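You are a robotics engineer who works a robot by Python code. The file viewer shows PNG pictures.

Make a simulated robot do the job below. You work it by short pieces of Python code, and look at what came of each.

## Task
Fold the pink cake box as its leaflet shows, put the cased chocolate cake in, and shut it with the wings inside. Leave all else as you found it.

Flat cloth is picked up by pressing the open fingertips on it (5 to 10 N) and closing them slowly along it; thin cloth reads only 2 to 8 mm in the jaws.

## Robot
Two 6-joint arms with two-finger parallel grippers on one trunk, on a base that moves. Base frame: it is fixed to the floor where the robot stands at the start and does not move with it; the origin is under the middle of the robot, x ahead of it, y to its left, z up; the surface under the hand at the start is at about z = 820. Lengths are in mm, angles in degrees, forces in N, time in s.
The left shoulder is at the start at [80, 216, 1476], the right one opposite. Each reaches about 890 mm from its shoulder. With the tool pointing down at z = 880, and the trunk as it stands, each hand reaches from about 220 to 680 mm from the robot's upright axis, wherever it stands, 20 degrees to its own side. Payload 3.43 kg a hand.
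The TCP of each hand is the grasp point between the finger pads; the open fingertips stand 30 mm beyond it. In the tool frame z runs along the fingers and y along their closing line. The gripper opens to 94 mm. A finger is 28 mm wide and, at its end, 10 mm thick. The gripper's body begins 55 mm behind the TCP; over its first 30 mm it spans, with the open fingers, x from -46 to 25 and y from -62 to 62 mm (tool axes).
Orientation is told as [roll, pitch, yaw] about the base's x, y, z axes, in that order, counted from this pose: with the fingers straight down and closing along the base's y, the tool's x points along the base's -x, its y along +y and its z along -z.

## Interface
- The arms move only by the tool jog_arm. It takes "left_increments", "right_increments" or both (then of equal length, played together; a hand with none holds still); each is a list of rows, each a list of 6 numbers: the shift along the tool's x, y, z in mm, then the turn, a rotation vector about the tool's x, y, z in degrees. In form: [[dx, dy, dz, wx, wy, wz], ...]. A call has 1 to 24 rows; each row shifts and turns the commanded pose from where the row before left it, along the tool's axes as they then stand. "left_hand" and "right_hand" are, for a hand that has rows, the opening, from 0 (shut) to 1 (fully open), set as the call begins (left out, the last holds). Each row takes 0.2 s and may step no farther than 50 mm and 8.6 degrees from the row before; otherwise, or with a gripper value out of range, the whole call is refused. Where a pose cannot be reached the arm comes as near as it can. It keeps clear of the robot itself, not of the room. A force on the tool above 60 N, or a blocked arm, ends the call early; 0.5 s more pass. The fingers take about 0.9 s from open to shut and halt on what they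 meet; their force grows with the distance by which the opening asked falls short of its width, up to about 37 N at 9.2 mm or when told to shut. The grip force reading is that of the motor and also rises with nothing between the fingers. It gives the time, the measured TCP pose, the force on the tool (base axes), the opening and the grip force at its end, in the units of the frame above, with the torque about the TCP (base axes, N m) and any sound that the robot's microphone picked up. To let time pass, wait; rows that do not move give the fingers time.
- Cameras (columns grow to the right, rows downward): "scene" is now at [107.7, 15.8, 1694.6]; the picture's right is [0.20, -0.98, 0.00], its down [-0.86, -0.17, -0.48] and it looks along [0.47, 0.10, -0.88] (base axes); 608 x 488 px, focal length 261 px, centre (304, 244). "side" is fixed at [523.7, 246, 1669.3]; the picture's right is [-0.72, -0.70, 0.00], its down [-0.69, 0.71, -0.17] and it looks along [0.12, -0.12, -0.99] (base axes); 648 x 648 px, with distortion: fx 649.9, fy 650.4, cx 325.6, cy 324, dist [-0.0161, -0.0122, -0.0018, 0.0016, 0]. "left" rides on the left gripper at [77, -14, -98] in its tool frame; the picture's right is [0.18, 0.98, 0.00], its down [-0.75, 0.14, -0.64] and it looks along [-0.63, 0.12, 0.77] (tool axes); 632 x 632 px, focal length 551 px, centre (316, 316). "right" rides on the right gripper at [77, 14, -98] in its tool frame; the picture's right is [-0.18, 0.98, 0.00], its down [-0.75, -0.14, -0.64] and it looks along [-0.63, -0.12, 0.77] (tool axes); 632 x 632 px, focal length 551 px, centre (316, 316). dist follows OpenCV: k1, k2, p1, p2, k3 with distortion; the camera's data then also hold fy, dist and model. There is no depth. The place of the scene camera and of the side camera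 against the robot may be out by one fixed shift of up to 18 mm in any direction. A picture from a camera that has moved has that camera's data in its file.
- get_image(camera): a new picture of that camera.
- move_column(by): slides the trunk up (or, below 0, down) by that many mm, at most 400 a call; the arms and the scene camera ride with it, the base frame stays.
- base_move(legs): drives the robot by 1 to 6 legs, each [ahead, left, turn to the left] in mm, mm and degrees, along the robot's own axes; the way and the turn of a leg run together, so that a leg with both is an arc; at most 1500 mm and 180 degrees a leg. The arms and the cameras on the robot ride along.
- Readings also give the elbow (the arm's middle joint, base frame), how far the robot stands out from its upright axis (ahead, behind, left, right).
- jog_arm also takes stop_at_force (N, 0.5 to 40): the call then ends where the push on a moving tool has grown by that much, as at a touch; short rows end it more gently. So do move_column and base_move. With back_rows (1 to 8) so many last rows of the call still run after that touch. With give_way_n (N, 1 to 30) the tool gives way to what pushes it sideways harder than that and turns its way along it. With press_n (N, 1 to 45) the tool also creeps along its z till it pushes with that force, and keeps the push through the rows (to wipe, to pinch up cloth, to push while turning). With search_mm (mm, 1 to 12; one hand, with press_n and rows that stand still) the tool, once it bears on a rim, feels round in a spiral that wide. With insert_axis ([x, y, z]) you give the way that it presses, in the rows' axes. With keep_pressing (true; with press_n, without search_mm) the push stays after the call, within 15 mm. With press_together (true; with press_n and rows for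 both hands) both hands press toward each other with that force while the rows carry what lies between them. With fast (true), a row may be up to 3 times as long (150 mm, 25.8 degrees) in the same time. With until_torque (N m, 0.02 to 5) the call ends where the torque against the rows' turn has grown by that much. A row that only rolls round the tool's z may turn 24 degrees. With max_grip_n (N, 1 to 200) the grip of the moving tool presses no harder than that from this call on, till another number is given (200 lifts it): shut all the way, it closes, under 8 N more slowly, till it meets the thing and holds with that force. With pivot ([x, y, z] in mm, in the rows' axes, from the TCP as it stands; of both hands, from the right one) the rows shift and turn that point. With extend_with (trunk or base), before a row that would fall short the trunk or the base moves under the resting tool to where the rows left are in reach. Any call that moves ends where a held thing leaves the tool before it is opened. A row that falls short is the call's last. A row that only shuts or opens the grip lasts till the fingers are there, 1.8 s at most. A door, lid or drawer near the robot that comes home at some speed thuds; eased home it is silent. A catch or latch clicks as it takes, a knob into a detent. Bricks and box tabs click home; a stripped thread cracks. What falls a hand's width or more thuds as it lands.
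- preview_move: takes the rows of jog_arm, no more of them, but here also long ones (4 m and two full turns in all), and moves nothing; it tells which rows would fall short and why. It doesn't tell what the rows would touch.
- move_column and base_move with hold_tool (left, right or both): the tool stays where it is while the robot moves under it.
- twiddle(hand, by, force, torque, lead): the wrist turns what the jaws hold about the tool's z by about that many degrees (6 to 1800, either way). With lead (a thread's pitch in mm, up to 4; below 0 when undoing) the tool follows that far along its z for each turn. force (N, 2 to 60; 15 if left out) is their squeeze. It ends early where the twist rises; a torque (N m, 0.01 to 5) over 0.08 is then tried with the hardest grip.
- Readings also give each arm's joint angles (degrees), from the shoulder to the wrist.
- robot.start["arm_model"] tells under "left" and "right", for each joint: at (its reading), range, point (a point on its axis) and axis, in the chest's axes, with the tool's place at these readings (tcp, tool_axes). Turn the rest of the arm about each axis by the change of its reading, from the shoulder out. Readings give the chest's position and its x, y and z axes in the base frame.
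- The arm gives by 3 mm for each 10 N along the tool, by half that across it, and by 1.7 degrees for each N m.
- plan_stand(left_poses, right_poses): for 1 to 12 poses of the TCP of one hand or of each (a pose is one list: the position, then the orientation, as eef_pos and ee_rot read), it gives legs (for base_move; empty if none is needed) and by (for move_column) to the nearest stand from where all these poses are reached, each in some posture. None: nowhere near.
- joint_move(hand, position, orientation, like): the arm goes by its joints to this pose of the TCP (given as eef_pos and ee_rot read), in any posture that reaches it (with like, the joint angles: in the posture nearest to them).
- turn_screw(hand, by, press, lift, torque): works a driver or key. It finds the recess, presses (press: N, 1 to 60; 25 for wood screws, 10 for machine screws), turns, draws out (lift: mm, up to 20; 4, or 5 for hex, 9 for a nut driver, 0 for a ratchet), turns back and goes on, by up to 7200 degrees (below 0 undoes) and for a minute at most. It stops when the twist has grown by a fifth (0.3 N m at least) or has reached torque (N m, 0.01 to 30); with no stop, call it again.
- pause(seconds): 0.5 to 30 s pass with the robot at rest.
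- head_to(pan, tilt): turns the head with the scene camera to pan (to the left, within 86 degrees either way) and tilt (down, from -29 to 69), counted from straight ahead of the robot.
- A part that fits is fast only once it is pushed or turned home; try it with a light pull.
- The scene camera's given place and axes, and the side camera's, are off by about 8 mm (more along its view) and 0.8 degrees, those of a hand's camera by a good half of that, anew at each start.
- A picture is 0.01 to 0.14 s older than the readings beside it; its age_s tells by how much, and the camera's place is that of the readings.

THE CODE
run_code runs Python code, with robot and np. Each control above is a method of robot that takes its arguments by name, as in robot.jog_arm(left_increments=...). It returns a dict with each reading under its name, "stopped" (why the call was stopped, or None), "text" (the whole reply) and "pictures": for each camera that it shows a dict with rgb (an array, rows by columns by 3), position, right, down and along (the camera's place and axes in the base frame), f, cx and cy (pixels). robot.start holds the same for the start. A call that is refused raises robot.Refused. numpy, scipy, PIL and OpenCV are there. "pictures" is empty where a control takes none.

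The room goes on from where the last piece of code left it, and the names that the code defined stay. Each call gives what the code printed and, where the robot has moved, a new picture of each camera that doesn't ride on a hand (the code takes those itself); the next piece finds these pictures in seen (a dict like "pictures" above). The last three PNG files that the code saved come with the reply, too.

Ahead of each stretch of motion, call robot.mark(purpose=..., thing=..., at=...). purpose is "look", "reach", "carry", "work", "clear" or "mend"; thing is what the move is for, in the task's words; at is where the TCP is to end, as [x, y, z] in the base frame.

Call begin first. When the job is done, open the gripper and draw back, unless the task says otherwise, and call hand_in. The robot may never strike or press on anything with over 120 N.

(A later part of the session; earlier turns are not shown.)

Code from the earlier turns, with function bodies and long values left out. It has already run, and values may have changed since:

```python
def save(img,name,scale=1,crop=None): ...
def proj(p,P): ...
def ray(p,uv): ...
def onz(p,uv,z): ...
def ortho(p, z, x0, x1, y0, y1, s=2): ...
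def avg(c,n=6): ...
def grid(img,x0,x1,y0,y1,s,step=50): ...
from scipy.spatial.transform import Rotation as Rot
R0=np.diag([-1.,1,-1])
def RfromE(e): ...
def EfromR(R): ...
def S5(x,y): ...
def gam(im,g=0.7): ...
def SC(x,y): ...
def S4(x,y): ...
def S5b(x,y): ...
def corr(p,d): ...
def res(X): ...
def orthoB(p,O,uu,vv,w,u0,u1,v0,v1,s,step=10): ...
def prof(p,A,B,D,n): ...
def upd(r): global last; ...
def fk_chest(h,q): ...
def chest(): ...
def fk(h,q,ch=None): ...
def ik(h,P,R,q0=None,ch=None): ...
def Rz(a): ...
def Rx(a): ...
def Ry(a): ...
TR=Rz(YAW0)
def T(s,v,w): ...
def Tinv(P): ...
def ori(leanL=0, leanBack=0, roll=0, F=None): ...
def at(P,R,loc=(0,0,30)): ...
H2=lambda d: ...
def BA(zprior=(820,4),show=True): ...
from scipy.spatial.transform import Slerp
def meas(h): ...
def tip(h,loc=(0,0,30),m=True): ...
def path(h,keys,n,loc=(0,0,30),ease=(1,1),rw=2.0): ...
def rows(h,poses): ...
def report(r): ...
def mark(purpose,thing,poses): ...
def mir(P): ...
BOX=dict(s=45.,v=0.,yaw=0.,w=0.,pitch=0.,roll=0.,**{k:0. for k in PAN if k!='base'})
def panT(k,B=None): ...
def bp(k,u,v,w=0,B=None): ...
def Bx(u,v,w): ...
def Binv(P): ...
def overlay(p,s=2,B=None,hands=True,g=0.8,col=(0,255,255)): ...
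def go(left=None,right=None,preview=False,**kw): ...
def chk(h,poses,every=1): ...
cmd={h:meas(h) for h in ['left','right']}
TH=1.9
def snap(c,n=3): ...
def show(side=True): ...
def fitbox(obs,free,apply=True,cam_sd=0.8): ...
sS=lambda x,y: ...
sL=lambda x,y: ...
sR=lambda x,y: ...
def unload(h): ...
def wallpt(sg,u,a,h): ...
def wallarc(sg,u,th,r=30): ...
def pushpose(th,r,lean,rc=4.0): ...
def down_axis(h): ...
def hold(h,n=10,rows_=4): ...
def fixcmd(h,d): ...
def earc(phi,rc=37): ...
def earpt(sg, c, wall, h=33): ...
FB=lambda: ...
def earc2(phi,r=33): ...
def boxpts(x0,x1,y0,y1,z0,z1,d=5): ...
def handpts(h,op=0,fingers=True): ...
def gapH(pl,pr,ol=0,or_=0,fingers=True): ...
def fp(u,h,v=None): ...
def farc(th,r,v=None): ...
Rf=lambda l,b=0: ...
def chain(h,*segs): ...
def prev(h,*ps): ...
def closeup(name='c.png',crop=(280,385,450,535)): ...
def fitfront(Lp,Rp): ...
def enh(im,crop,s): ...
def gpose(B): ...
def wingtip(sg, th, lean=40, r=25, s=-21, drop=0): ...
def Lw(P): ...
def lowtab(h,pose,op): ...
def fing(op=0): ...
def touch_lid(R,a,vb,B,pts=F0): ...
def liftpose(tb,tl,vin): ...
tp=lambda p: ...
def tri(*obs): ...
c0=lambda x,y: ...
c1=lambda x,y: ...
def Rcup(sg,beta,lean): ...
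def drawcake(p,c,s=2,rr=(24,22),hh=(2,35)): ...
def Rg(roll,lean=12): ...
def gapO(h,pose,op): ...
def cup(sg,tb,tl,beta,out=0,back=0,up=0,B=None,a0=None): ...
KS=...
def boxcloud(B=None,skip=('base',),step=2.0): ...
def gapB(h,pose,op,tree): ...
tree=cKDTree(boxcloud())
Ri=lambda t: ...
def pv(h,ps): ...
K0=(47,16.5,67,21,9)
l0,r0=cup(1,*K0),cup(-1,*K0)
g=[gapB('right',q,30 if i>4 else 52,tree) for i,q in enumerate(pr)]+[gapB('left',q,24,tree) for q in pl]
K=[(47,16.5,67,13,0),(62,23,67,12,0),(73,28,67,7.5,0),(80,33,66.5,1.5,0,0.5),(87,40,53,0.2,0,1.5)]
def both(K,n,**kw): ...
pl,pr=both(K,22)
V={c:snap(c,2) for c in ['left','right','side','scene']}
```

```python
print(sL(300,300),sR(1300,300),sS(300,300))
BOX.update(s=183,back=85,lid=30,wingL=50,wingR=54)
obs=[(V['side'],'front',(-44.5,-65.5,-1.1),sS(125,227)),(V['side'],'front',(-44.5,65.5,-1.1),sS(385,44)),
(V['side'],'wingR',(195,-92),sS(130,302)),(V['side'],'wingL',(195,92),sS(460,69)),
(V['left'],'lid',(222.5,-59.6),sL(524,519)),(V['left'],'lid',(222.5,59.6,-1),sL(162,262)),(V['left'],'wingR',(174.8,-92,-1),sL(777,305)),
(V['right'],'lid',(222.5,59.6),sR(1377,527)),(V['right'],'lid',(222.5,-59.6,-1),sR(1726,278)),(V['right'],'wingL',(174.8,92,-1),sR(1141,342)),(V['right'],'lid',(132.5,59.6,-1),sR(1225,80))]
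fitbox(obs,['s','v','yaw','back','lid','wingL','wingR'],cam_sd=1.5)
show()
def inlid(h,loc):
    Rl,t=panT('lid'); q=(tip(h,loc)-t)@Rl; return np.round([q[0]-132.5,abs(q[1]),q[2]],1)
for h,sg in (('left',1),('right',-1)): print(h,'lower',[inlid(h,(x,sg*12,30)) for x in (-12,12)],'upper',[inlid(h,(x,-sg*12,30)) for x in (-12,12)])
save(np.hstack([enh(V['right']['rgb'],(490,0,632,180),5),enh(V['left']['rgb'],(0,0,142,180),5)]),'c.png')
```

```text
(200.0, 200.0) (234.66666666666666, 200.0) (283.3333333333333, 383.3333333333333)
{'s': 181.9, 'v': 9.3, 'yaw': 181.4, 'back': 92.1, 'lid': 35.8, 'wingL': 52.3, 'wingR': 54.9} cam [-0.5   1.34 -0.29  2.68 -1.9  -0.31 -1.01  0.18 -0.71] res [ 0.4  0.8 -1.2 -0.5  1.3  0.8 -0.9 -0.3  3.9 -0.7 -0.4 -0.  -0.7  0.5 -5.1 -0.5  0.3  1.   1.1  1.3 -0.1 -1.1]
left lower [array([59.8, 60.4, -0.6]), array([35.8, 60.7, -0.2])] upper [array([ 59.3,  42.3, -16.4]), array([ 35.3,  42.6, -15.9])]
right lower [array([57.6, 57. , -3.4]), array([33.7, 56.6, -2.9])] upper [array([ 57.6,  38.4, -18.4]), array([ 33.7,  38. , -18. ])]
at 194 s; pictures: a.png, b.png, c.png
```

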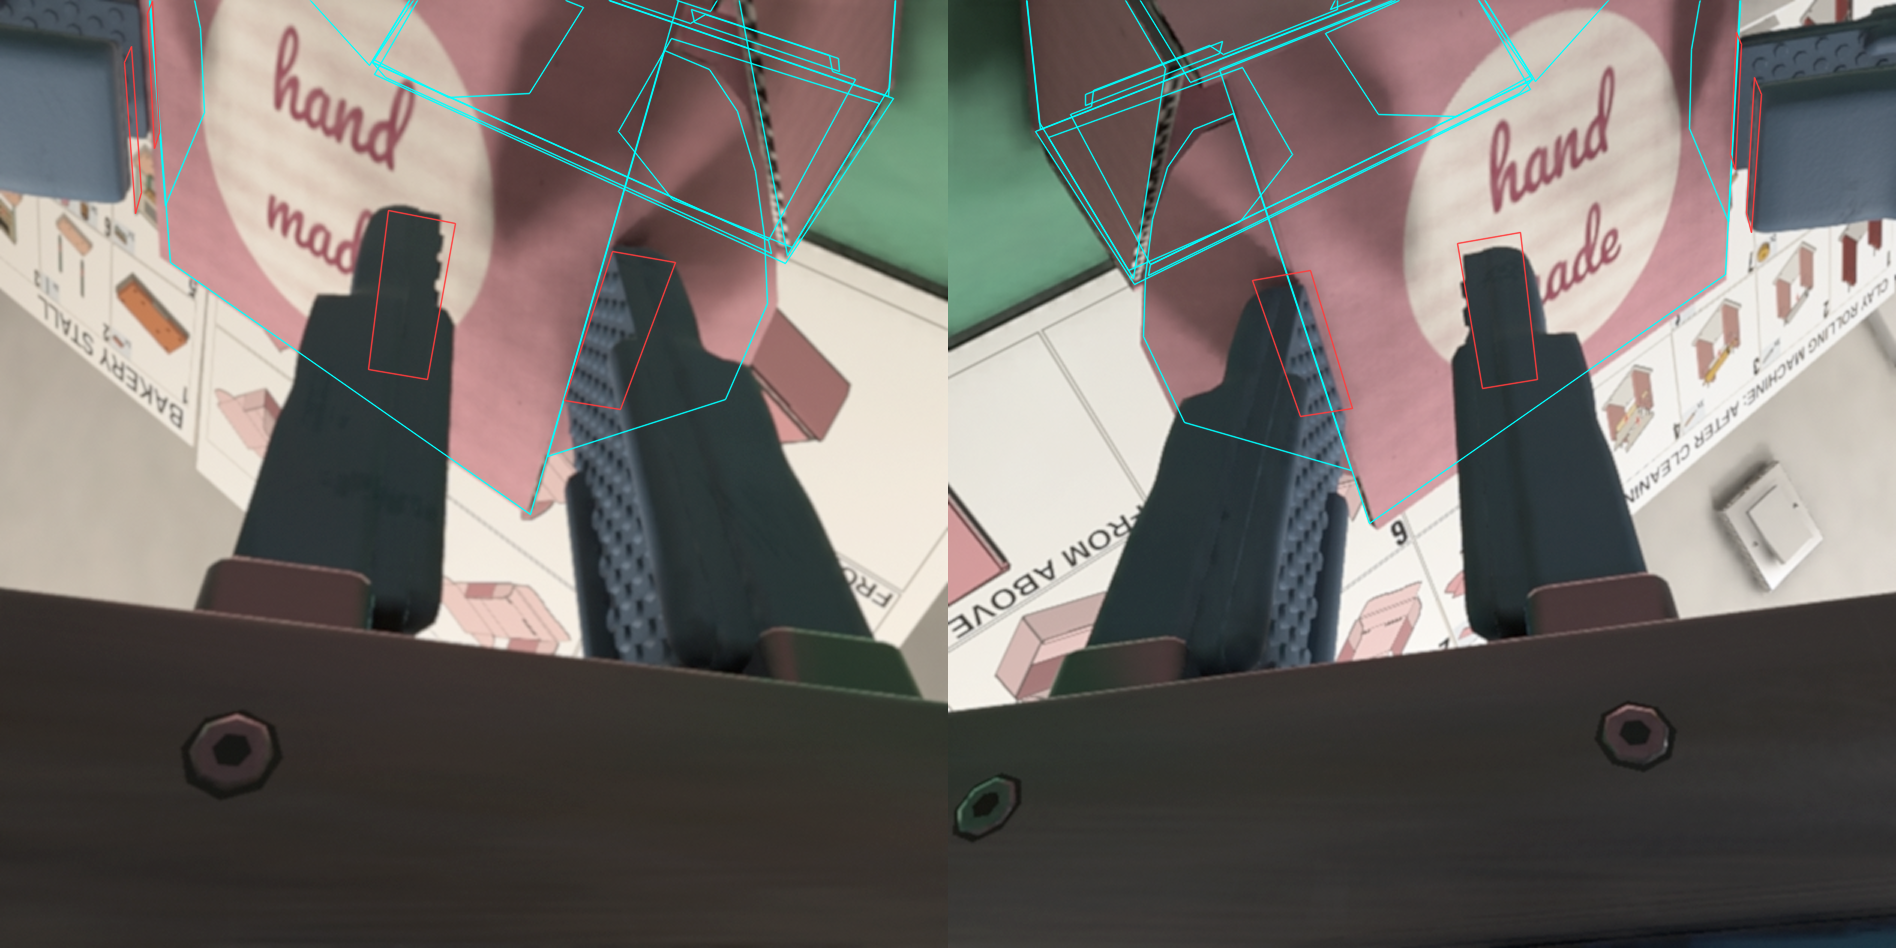

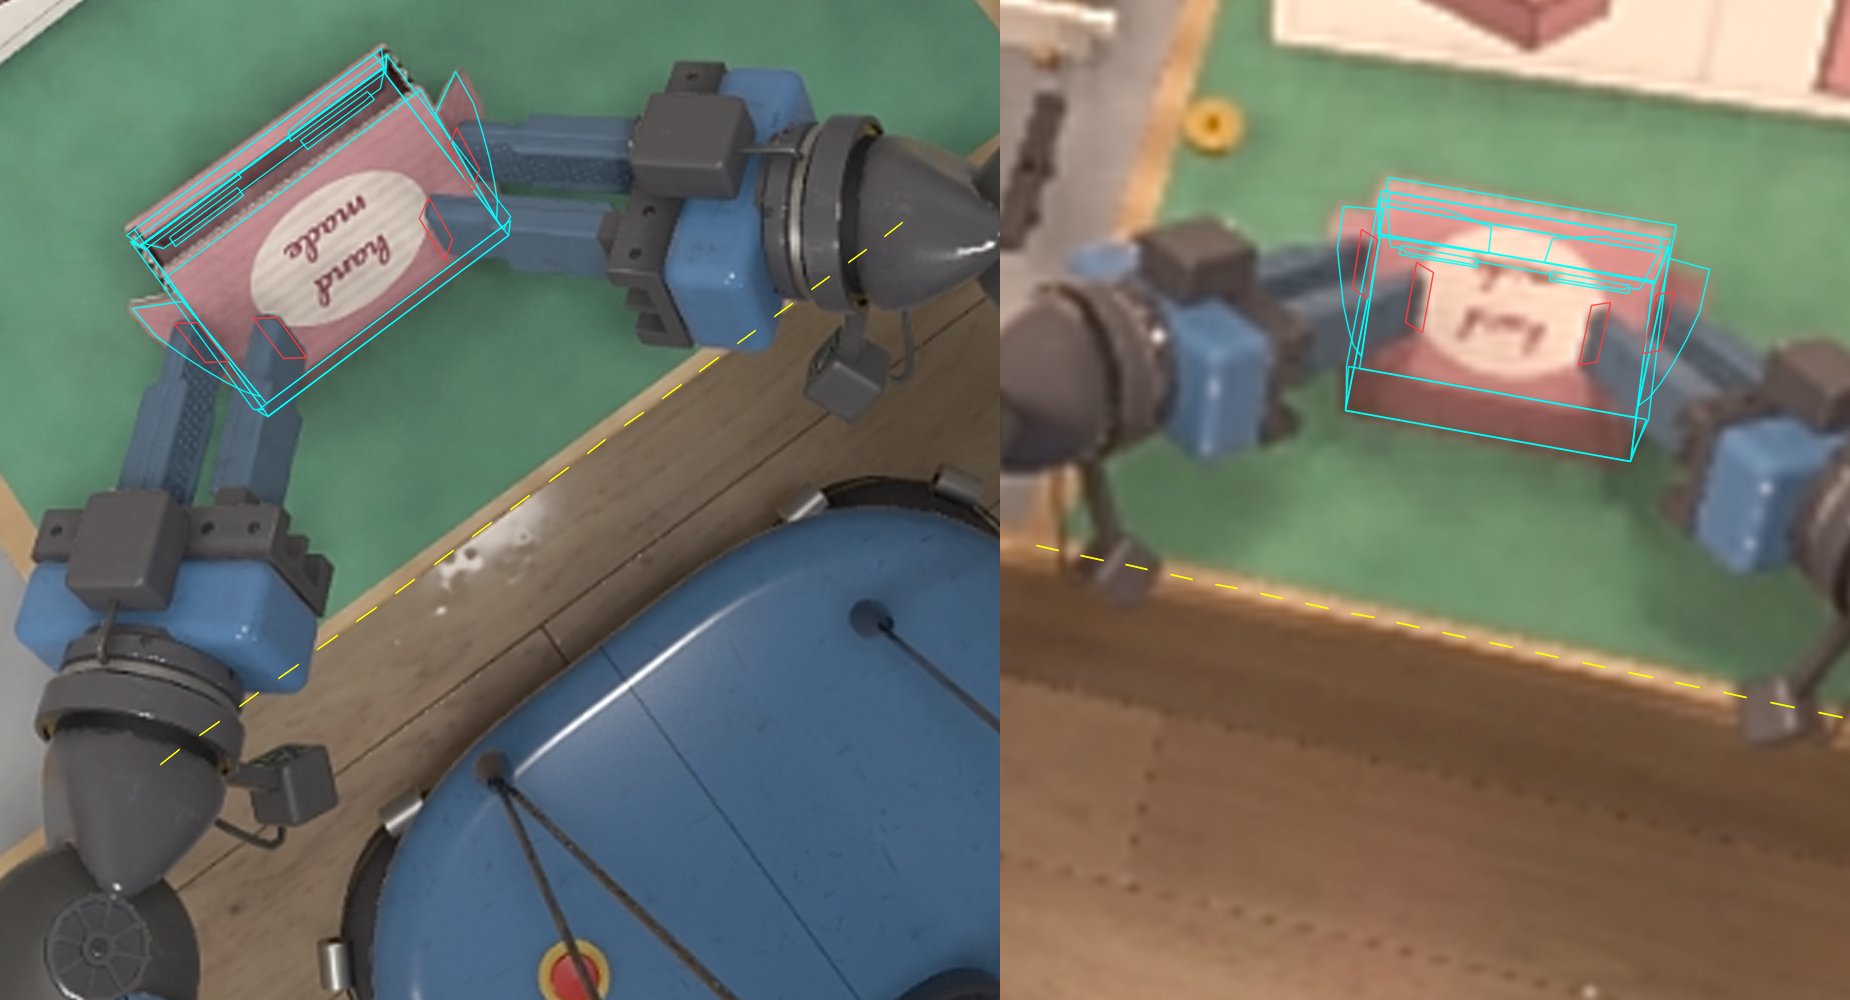

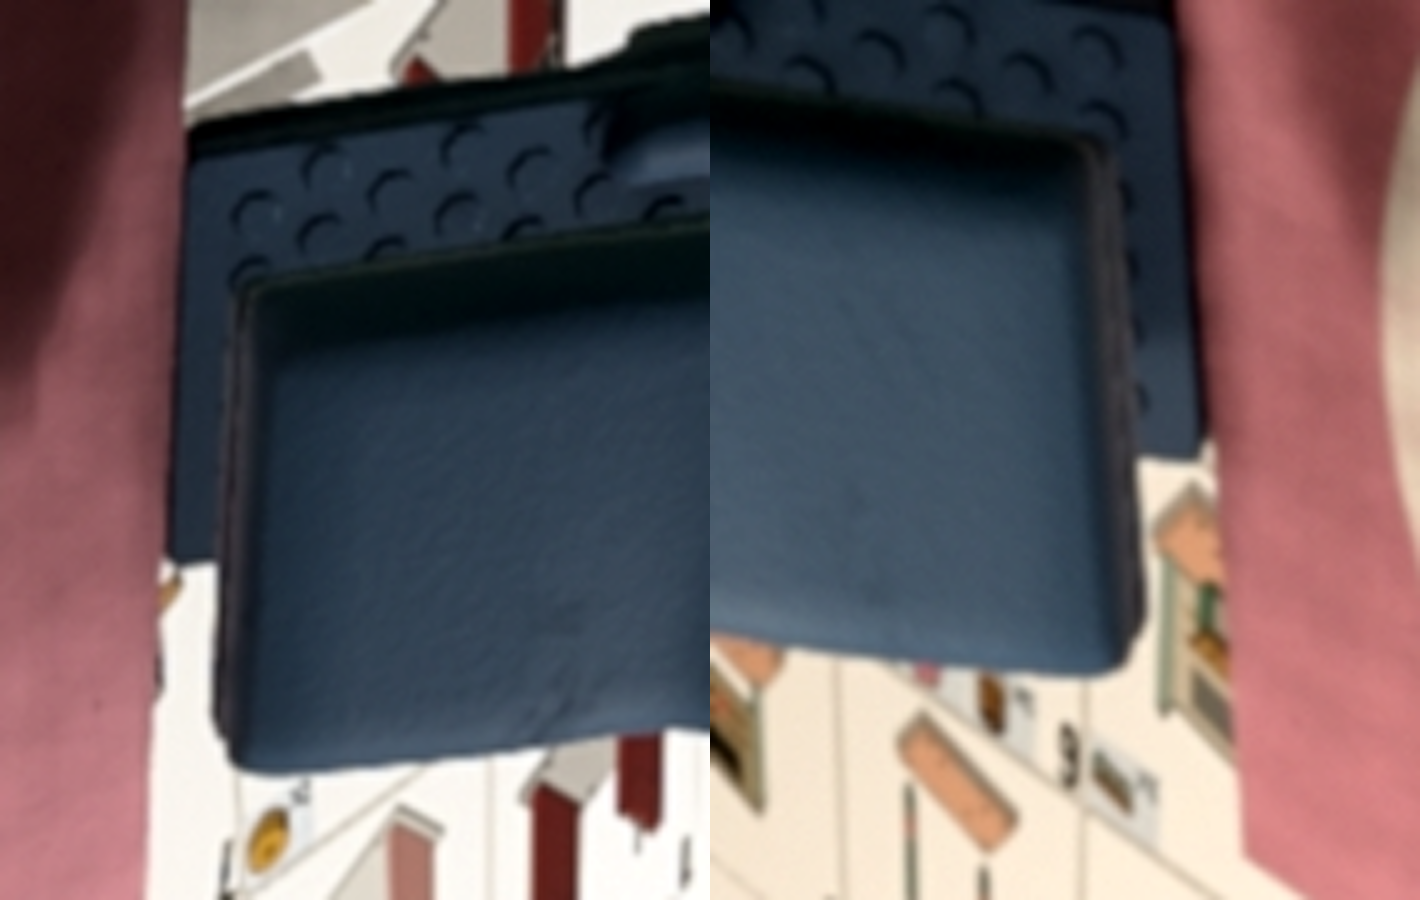

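```python
BOX.update(s=182.1,v=8.8,yaw=180.2,back=91,lid=36.5,wingL=52,wingR=55)
AL=42
def cup2(sg,tb,tl,beta,out,aU,g,up=0,back=0):
    """upper finger's far inner corner on the lid at aU; lower finger's inner edge 'out' mm outside the wing crease"""
    B=dict(BOX,back=tb,lid=tl)
    U=bp('lid',132.5+aU,-sg*(59.8+out-g*np.cos(np.radians(AL))),-TH/2-back,B)+[0,0,up]
    return at(U,TR@Rz(B['yaw']-180)@Ry(-beta)@Rx(-sg*AL)@R0,(-14,-sg*g/2,30))
def inlid(pose,loc,B=None):
    Rl,t=panT('lid',B); q=(pose[0]+pose[1]@np.array(loc,float)-t)@Rl; return np.round([q[0]-132.5,abs(q[1])-59.8,q[2]],1)
G1=54
pA={h:cup2(sg,91,36,25,24,75,G1) for h,sg in (('left',1),('right',-1))}
pl,pr=[[cmd[h]]+path(h,[(tp(pA[h]),pA[h][1])],9) for h in ('left','right')]
go(pl,pr,preview=True)
for p in pl: print([inlid(p,(x,G1/2,30)) for x in (-14,14)],inlid(p,(-14,-G1/2,30)))
print(gapH(pl[0],pr[0],G1,G1),gapH(cup2(1,91,36,25,9.7,75,G1),cup2(-1,91,36,25,9.7,75,G1),G1,G1),lowtab('left',pl[-1],G1),gapO('right',pr[-1],G1))
```

```text
left_increments 10 max 4.1 3.8
right_increments 10 max 4.4 3.8
every row is in reach
[array([60.9, 11.6,  9.1]), array([32.9, 11.7,  9.3])] [ 60.6 -29.6 -25.8]
[array([60.9, 12.3, 10.3]), array([32.9, 12.3,  9.8])] [ 61.4 -28.9 -24.6]
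[array([60.7, 13.7, 12.8]), array([32.8, 13.7, 10.9])] [ 63.1 -27.4 -22.1]
[array([60.4, 15.3, 15.9]), array([32.7, 15.3, 12.1])] [ 65.2 -25.6 -19. ]
[array([60.1, 17. , 18.9]), array([32.7, 17. , 13.3])] [ 67.3 -23.8 -15.8]
[array([59.8, 18.7, 21.8]), array([32.8, 18.7, 14.4])] [ 69.2 -21.9 -12.5]
[array([59.3, 20.4, 24.6]), array([32.9, 20.3, 15.4])] [ 71.1 -20.1  -9.1]
[array([58.9, 22. , 27.3]), array([33.1, 22. , 16.4])] [ 72.9 -18.3  -5.7]
[array([58.5, 23.4, 29.5]), array([33.3, 23.4, 17.2])] [ 74.4 -16.8  -2.9]
[array([58.3, 24. , 30.4]), array([33.5, 24. , 17.5])] [ 75.  -16.1  -1.6]
42.1 43.9 [130.9  99.9  54.5] 90
at 194 s; pictures: scene, side
```

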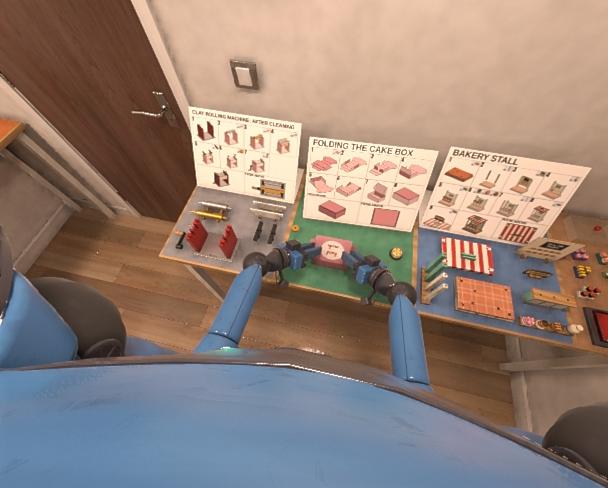

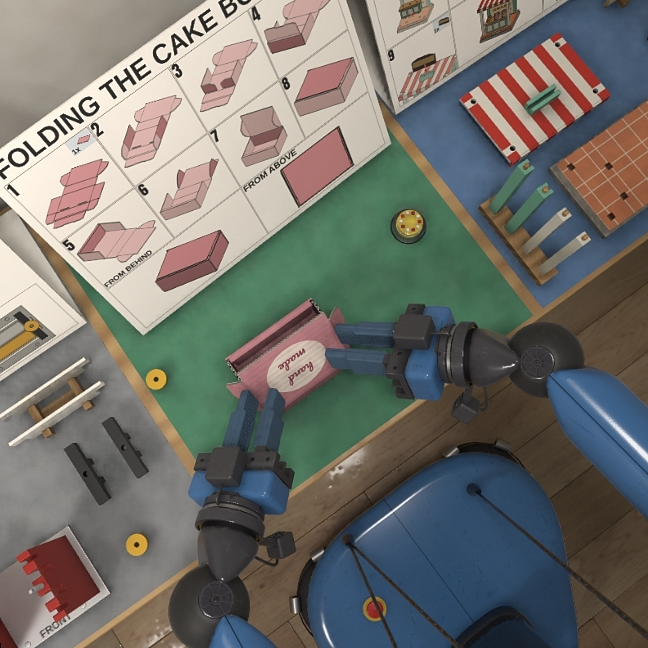

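```python
mark('mend','lid and wings of the pink cake box',pl)
r=go(pl,pr,left_hand=54.4/94,right_hand=54.4/94)
BOX.update(back=91,lid=36)
V={c:snap(c,2) for c in ['left','right','side','scene']}; show()
```

```text
t 196.6 stopped: None
  left tip [133.86  71.82  82.6 ] err [ 0.64 -0.55 -0.28] F [-0.92  0.04  0.4 ] M [-0.   -0.03 -0.03] open 54.0 0.1
  right tip [134.05 -54.44  83.2 ] err [0.38 0.67 0.33] F [-0.04 -0.31  0.7 ] M [-0.01 -0.02  0.01] open 54.2 0.0
  > left joints allow a turn about the tool's z of: [150.0, -190.0]
  > right joints allow a turn about the tool's z of: [190.0, -150.0]
  > trunk travel left (down, up): [-807.0, 33.0]
at 197 s; pictures: scene, side, a.png, b.png
```

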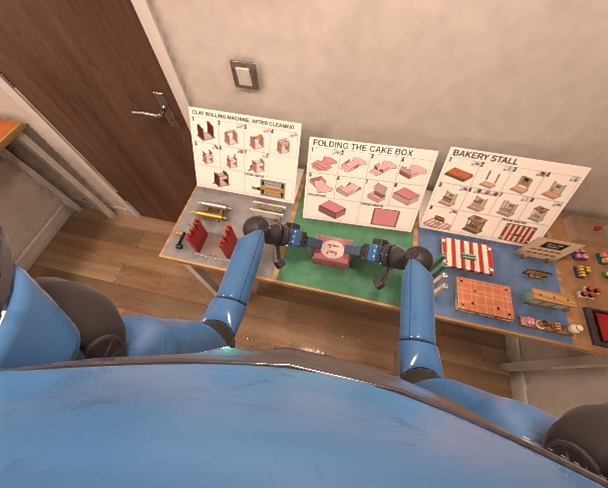

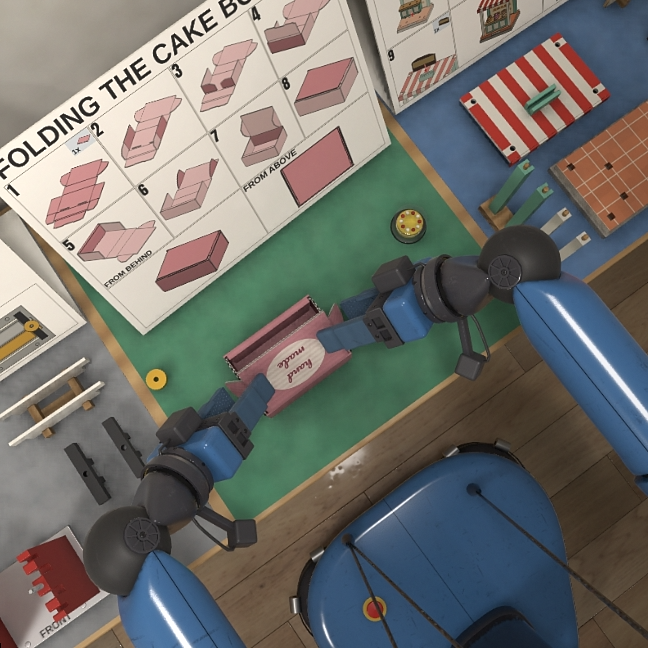

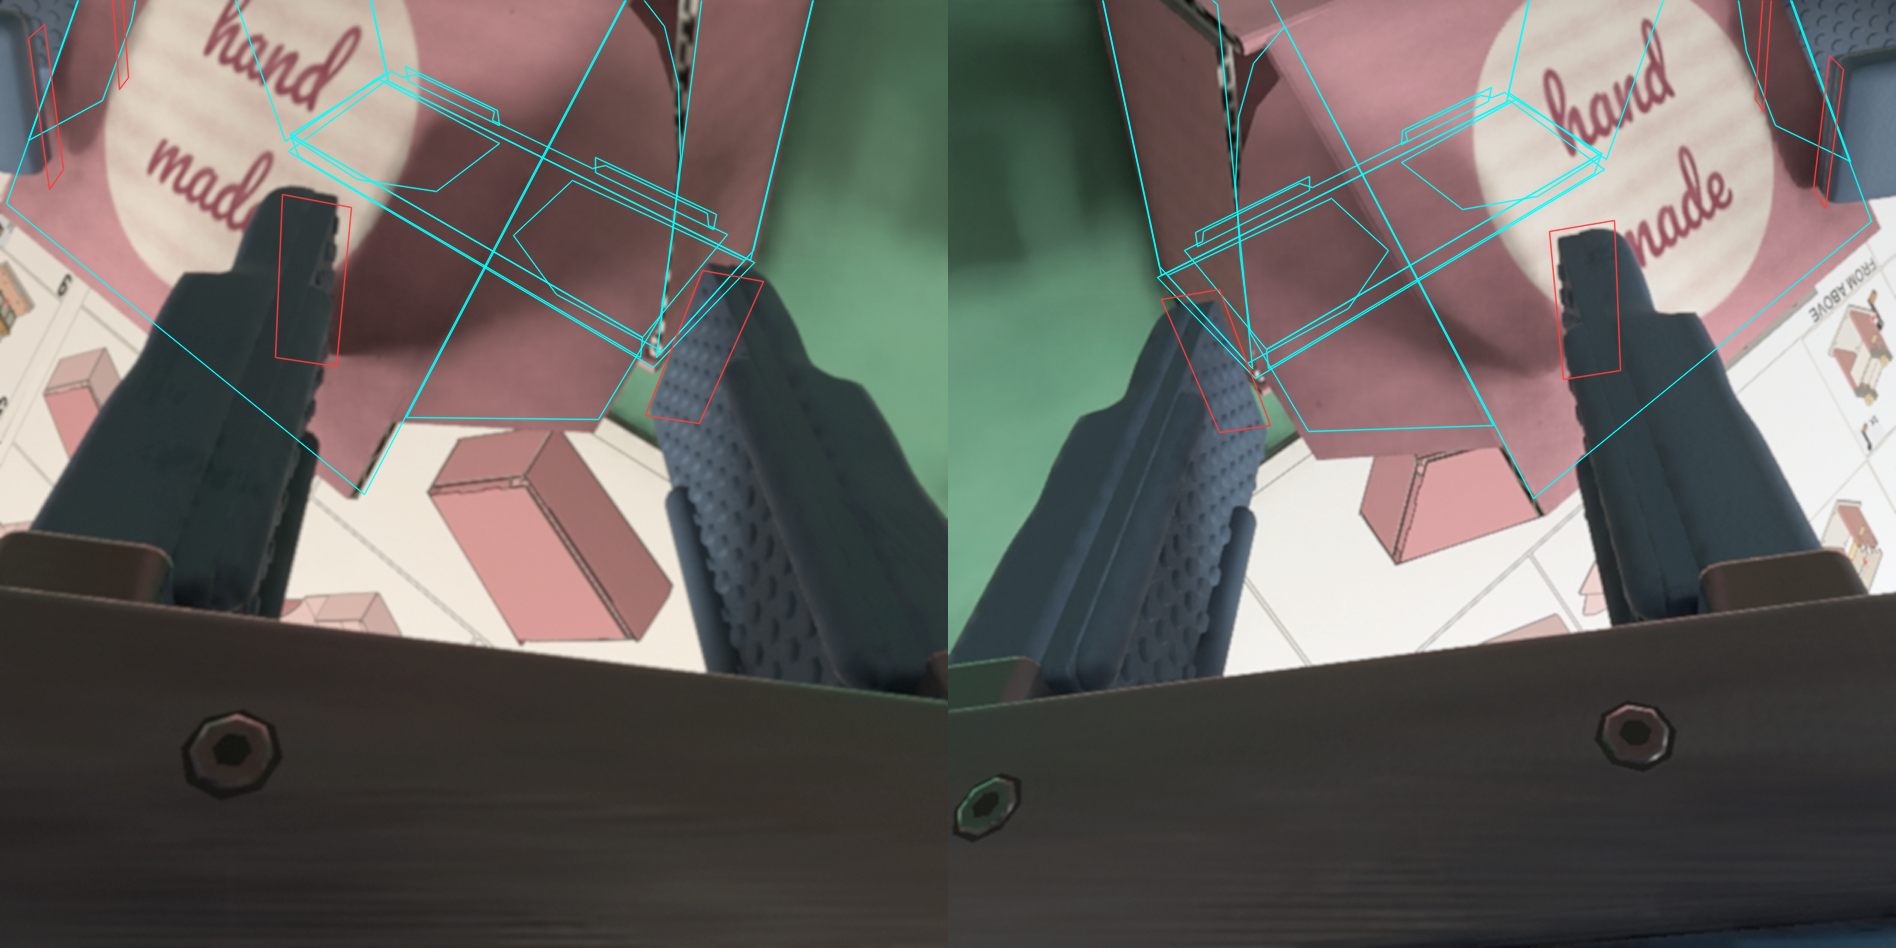

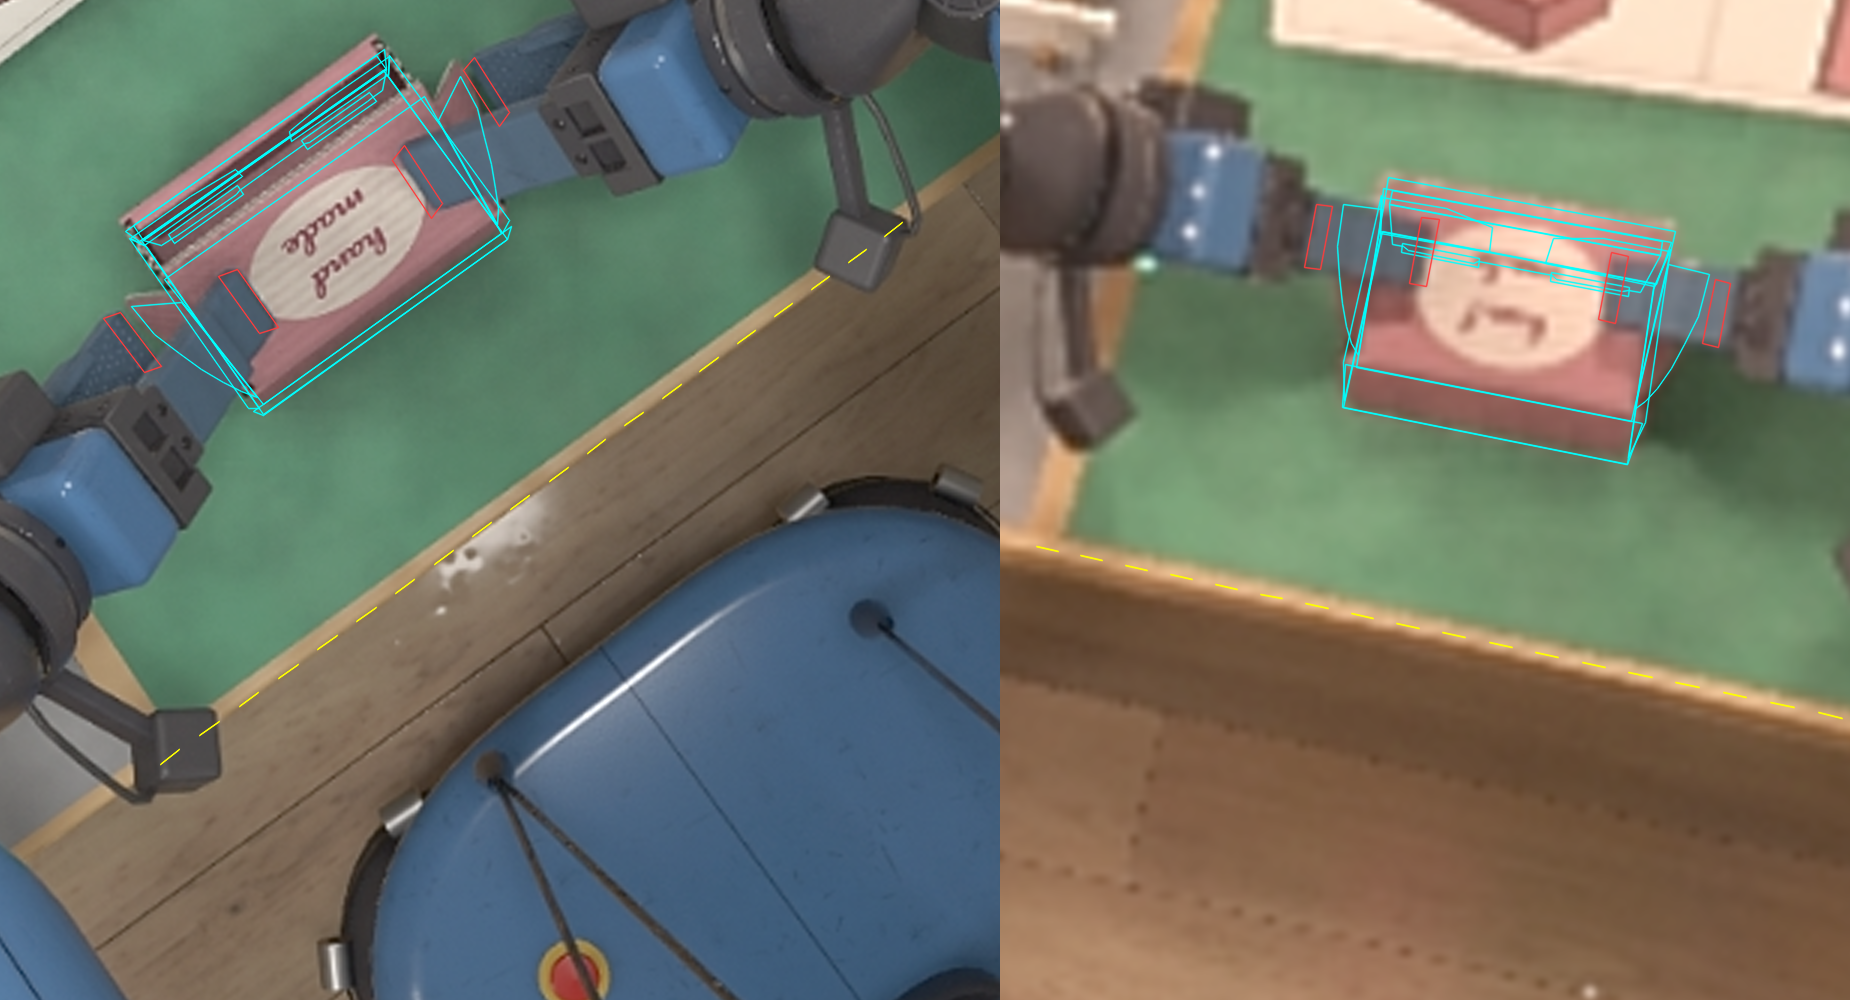

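```python
BOX.update(s=186.3)
obs=[(V['side'],'front',(-44.5,-65.5,-1.1),sS(119,219)),(V['side'],'front',(-44.5,65.5,-1.1),sS(377,34)),
(V['side'],'wingR',(195,-92),sS(125,296)),(V['side'],'wingL',(195,92),sS(453,59)),
(V['left'],'lid',(222.5,-59.6),sL(355,498)),(V['left'],'wingR',(195,-92,-1),sL(598,431)),
(V['right'],'lid',(222.5,59.6),sR(1541,515)),(V['right'],'lid',(222.5,-59.6,-1),sR(1880,227)),(V['right'],'wingL',(195,92,-1),sR(1316,460)),(V['right'],'back',(132.7,64.5,-1),sR(1243,50))]
fitbox(obs,['s','v','yaw','back','lid','wingL','wingR'],cam_sd=1.5)
for h,sg in (('left',1),('right',-1)): print(h,'lower',[inlid(meas(h),(x,sg*27,30)) for x in (-14,14)],'upper',[inlid(meas(h),(x,-sg*27,30)) for x in (-14,14)])
show()
```

```text
{'s': 186.3, 'v': 10.2, 'yaw': 181.9, 'back': 94.4, 'lid': 30.0, 'wingL': 49.0, 'wingR': 53.2} cam [-0.71  1.74 -0.04  3.   -0.08  0.54 -0.79 -1.49  0.58] res [ 0.2  1.1 -1.4 -0.1  0.2  0.9  0.2 -0.9  0.3  0.  -0.4  0.1 -0.6 -0.3  0.1  0.8  1.7  0.8 -0.4 -0.7]
left lower [array([54.4, 23.1, 30.5]), array([30.2, 23.7, 16.3])] upper [array([ 72.1, -16.7,  -1.5]), array([ 48. , -16. , -15.7])]
right lower [array([51.9, 23.7, 26. ]), array([27.8, 22.9, 11.8])] upper [array([ 71.1, -16.7,  -4.3]), array([ 46.9, -17.6, -18.4])]
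at 197 s; pictures: a.png, b.png
```

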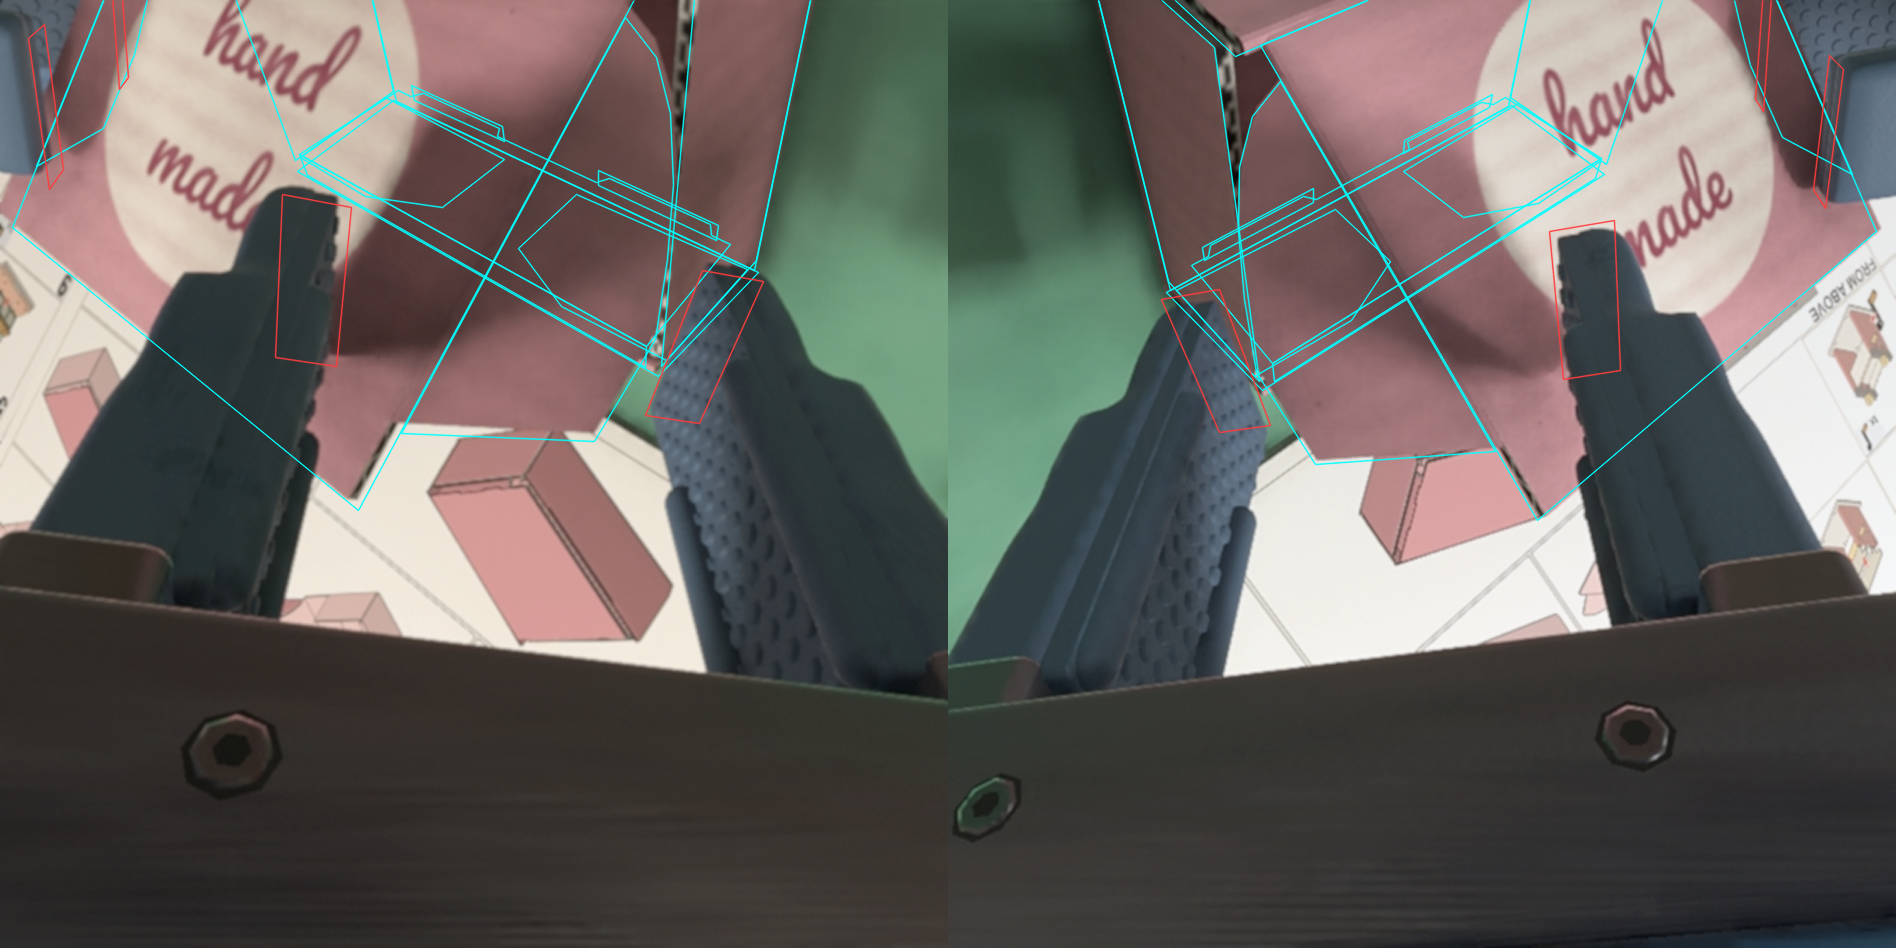

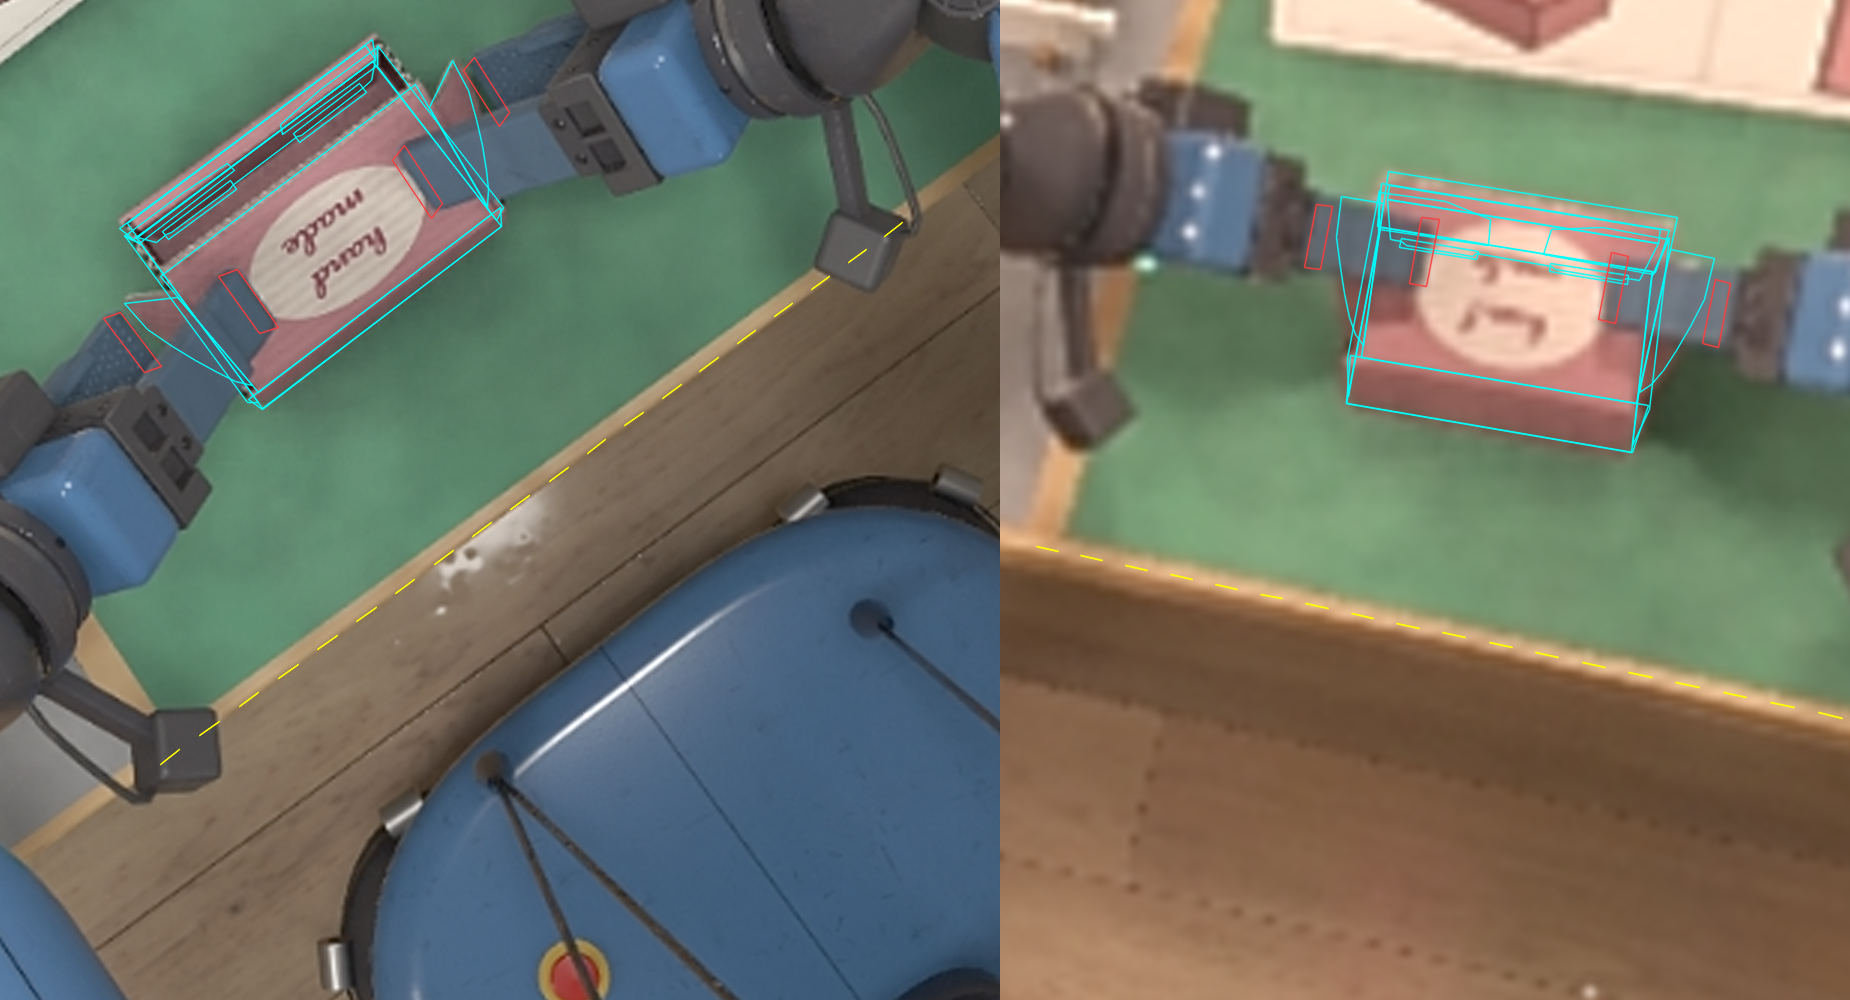

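```python
BOX.update(yaw=181.4,v=9.9,s=186.3,back=94,lid=30.7)
fixcmd('left',(0.4,-0.3,0)); fixcmd('right',(0.1,0.2,0.3))
def both2(K,n,ease=(1,1)):
    return [path(h,[(tp(cup2(sg,*k)),cup2(sg,*k)[1]) for k in K],n,ease=ease) for h,sg in (('left',1),('right',-1))]
pl,pr=both2([(94,31,27,22.8,74,G1),(94,31.3,27,18,74,G1),(94,31.5,27,9.9,74,G1)],8)
for p in pr: print([inlid(p,(x,-G1/2,30)) for x in (-14,14)],inlid(p,(-14,G1/2,30)))
mark('work','wings of the pink cake box',pl)
r=go(pl,pr)
BOX.update(lid=31.5,wingL=74,wingR=74)
V={c:snap(c,2) for c in ['left','right','side','scene']}; show()
```

```text
[array([53.6, 24.1, 27.7]), array([29.4, 23.7, 13.7])] [ 72.  -16.3  -3.1]
[array([55.8, 23.6, 30.3]), array([31.4, 23.4, 16.7])] [ 73.6 -16.7  -1.1]
[array([56.9, 22.5, 31.3]), array([32.2, 22.5, 18. ])] [ 74.  -17.7  -0.5]
[array([56.9, 19.5, 31.6]), array([32.2, 19.5, 18.3])] [ 74.  -20.7  -0.3]
[array([56.9, 16.5, 31.7]), array([32.2, 16.5, 18.4])] [ 74.  -23.7  -0.1]
[array([56.9, 13.6, 31.8]), array([32.2, 13.6, 18.5])] [ 74.  -26.5  -0. ]
[array([56.9, 11. , 31.9]), array([32.2, 11. , 18.6])] [ 74.  -29.1   0.1]
[array([56.9,  9.9, 31.9]), array([32.2,  9.9, 18.6])] [ 74.  -30.2   0.1]
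t 198.5 stopped: None
  left tip [136.72  58.86  82.34] err [-0.61  0.51 -0.59] F [0.08 1.23 0.4 ] M [-0.    0.01  0.03] open 54.2 0.4
  right tip [140.1  -40.55  82.18] err [ 0.34  0.34 -0.76] F [-0.02  0.1   0.3 ] M [-0.05 -0.02 -0.03] open 54.5 0.7
  > left joints allow a turn about the tool's z of: [150.0, -190.0]
  > right joints allow a turn about the tool's z of: [190.0, -150.0]
  > trunk travel left (down, up): [-807.0, 33.0]
at 199 s; pictures: scene, side, a.png, b.png
```

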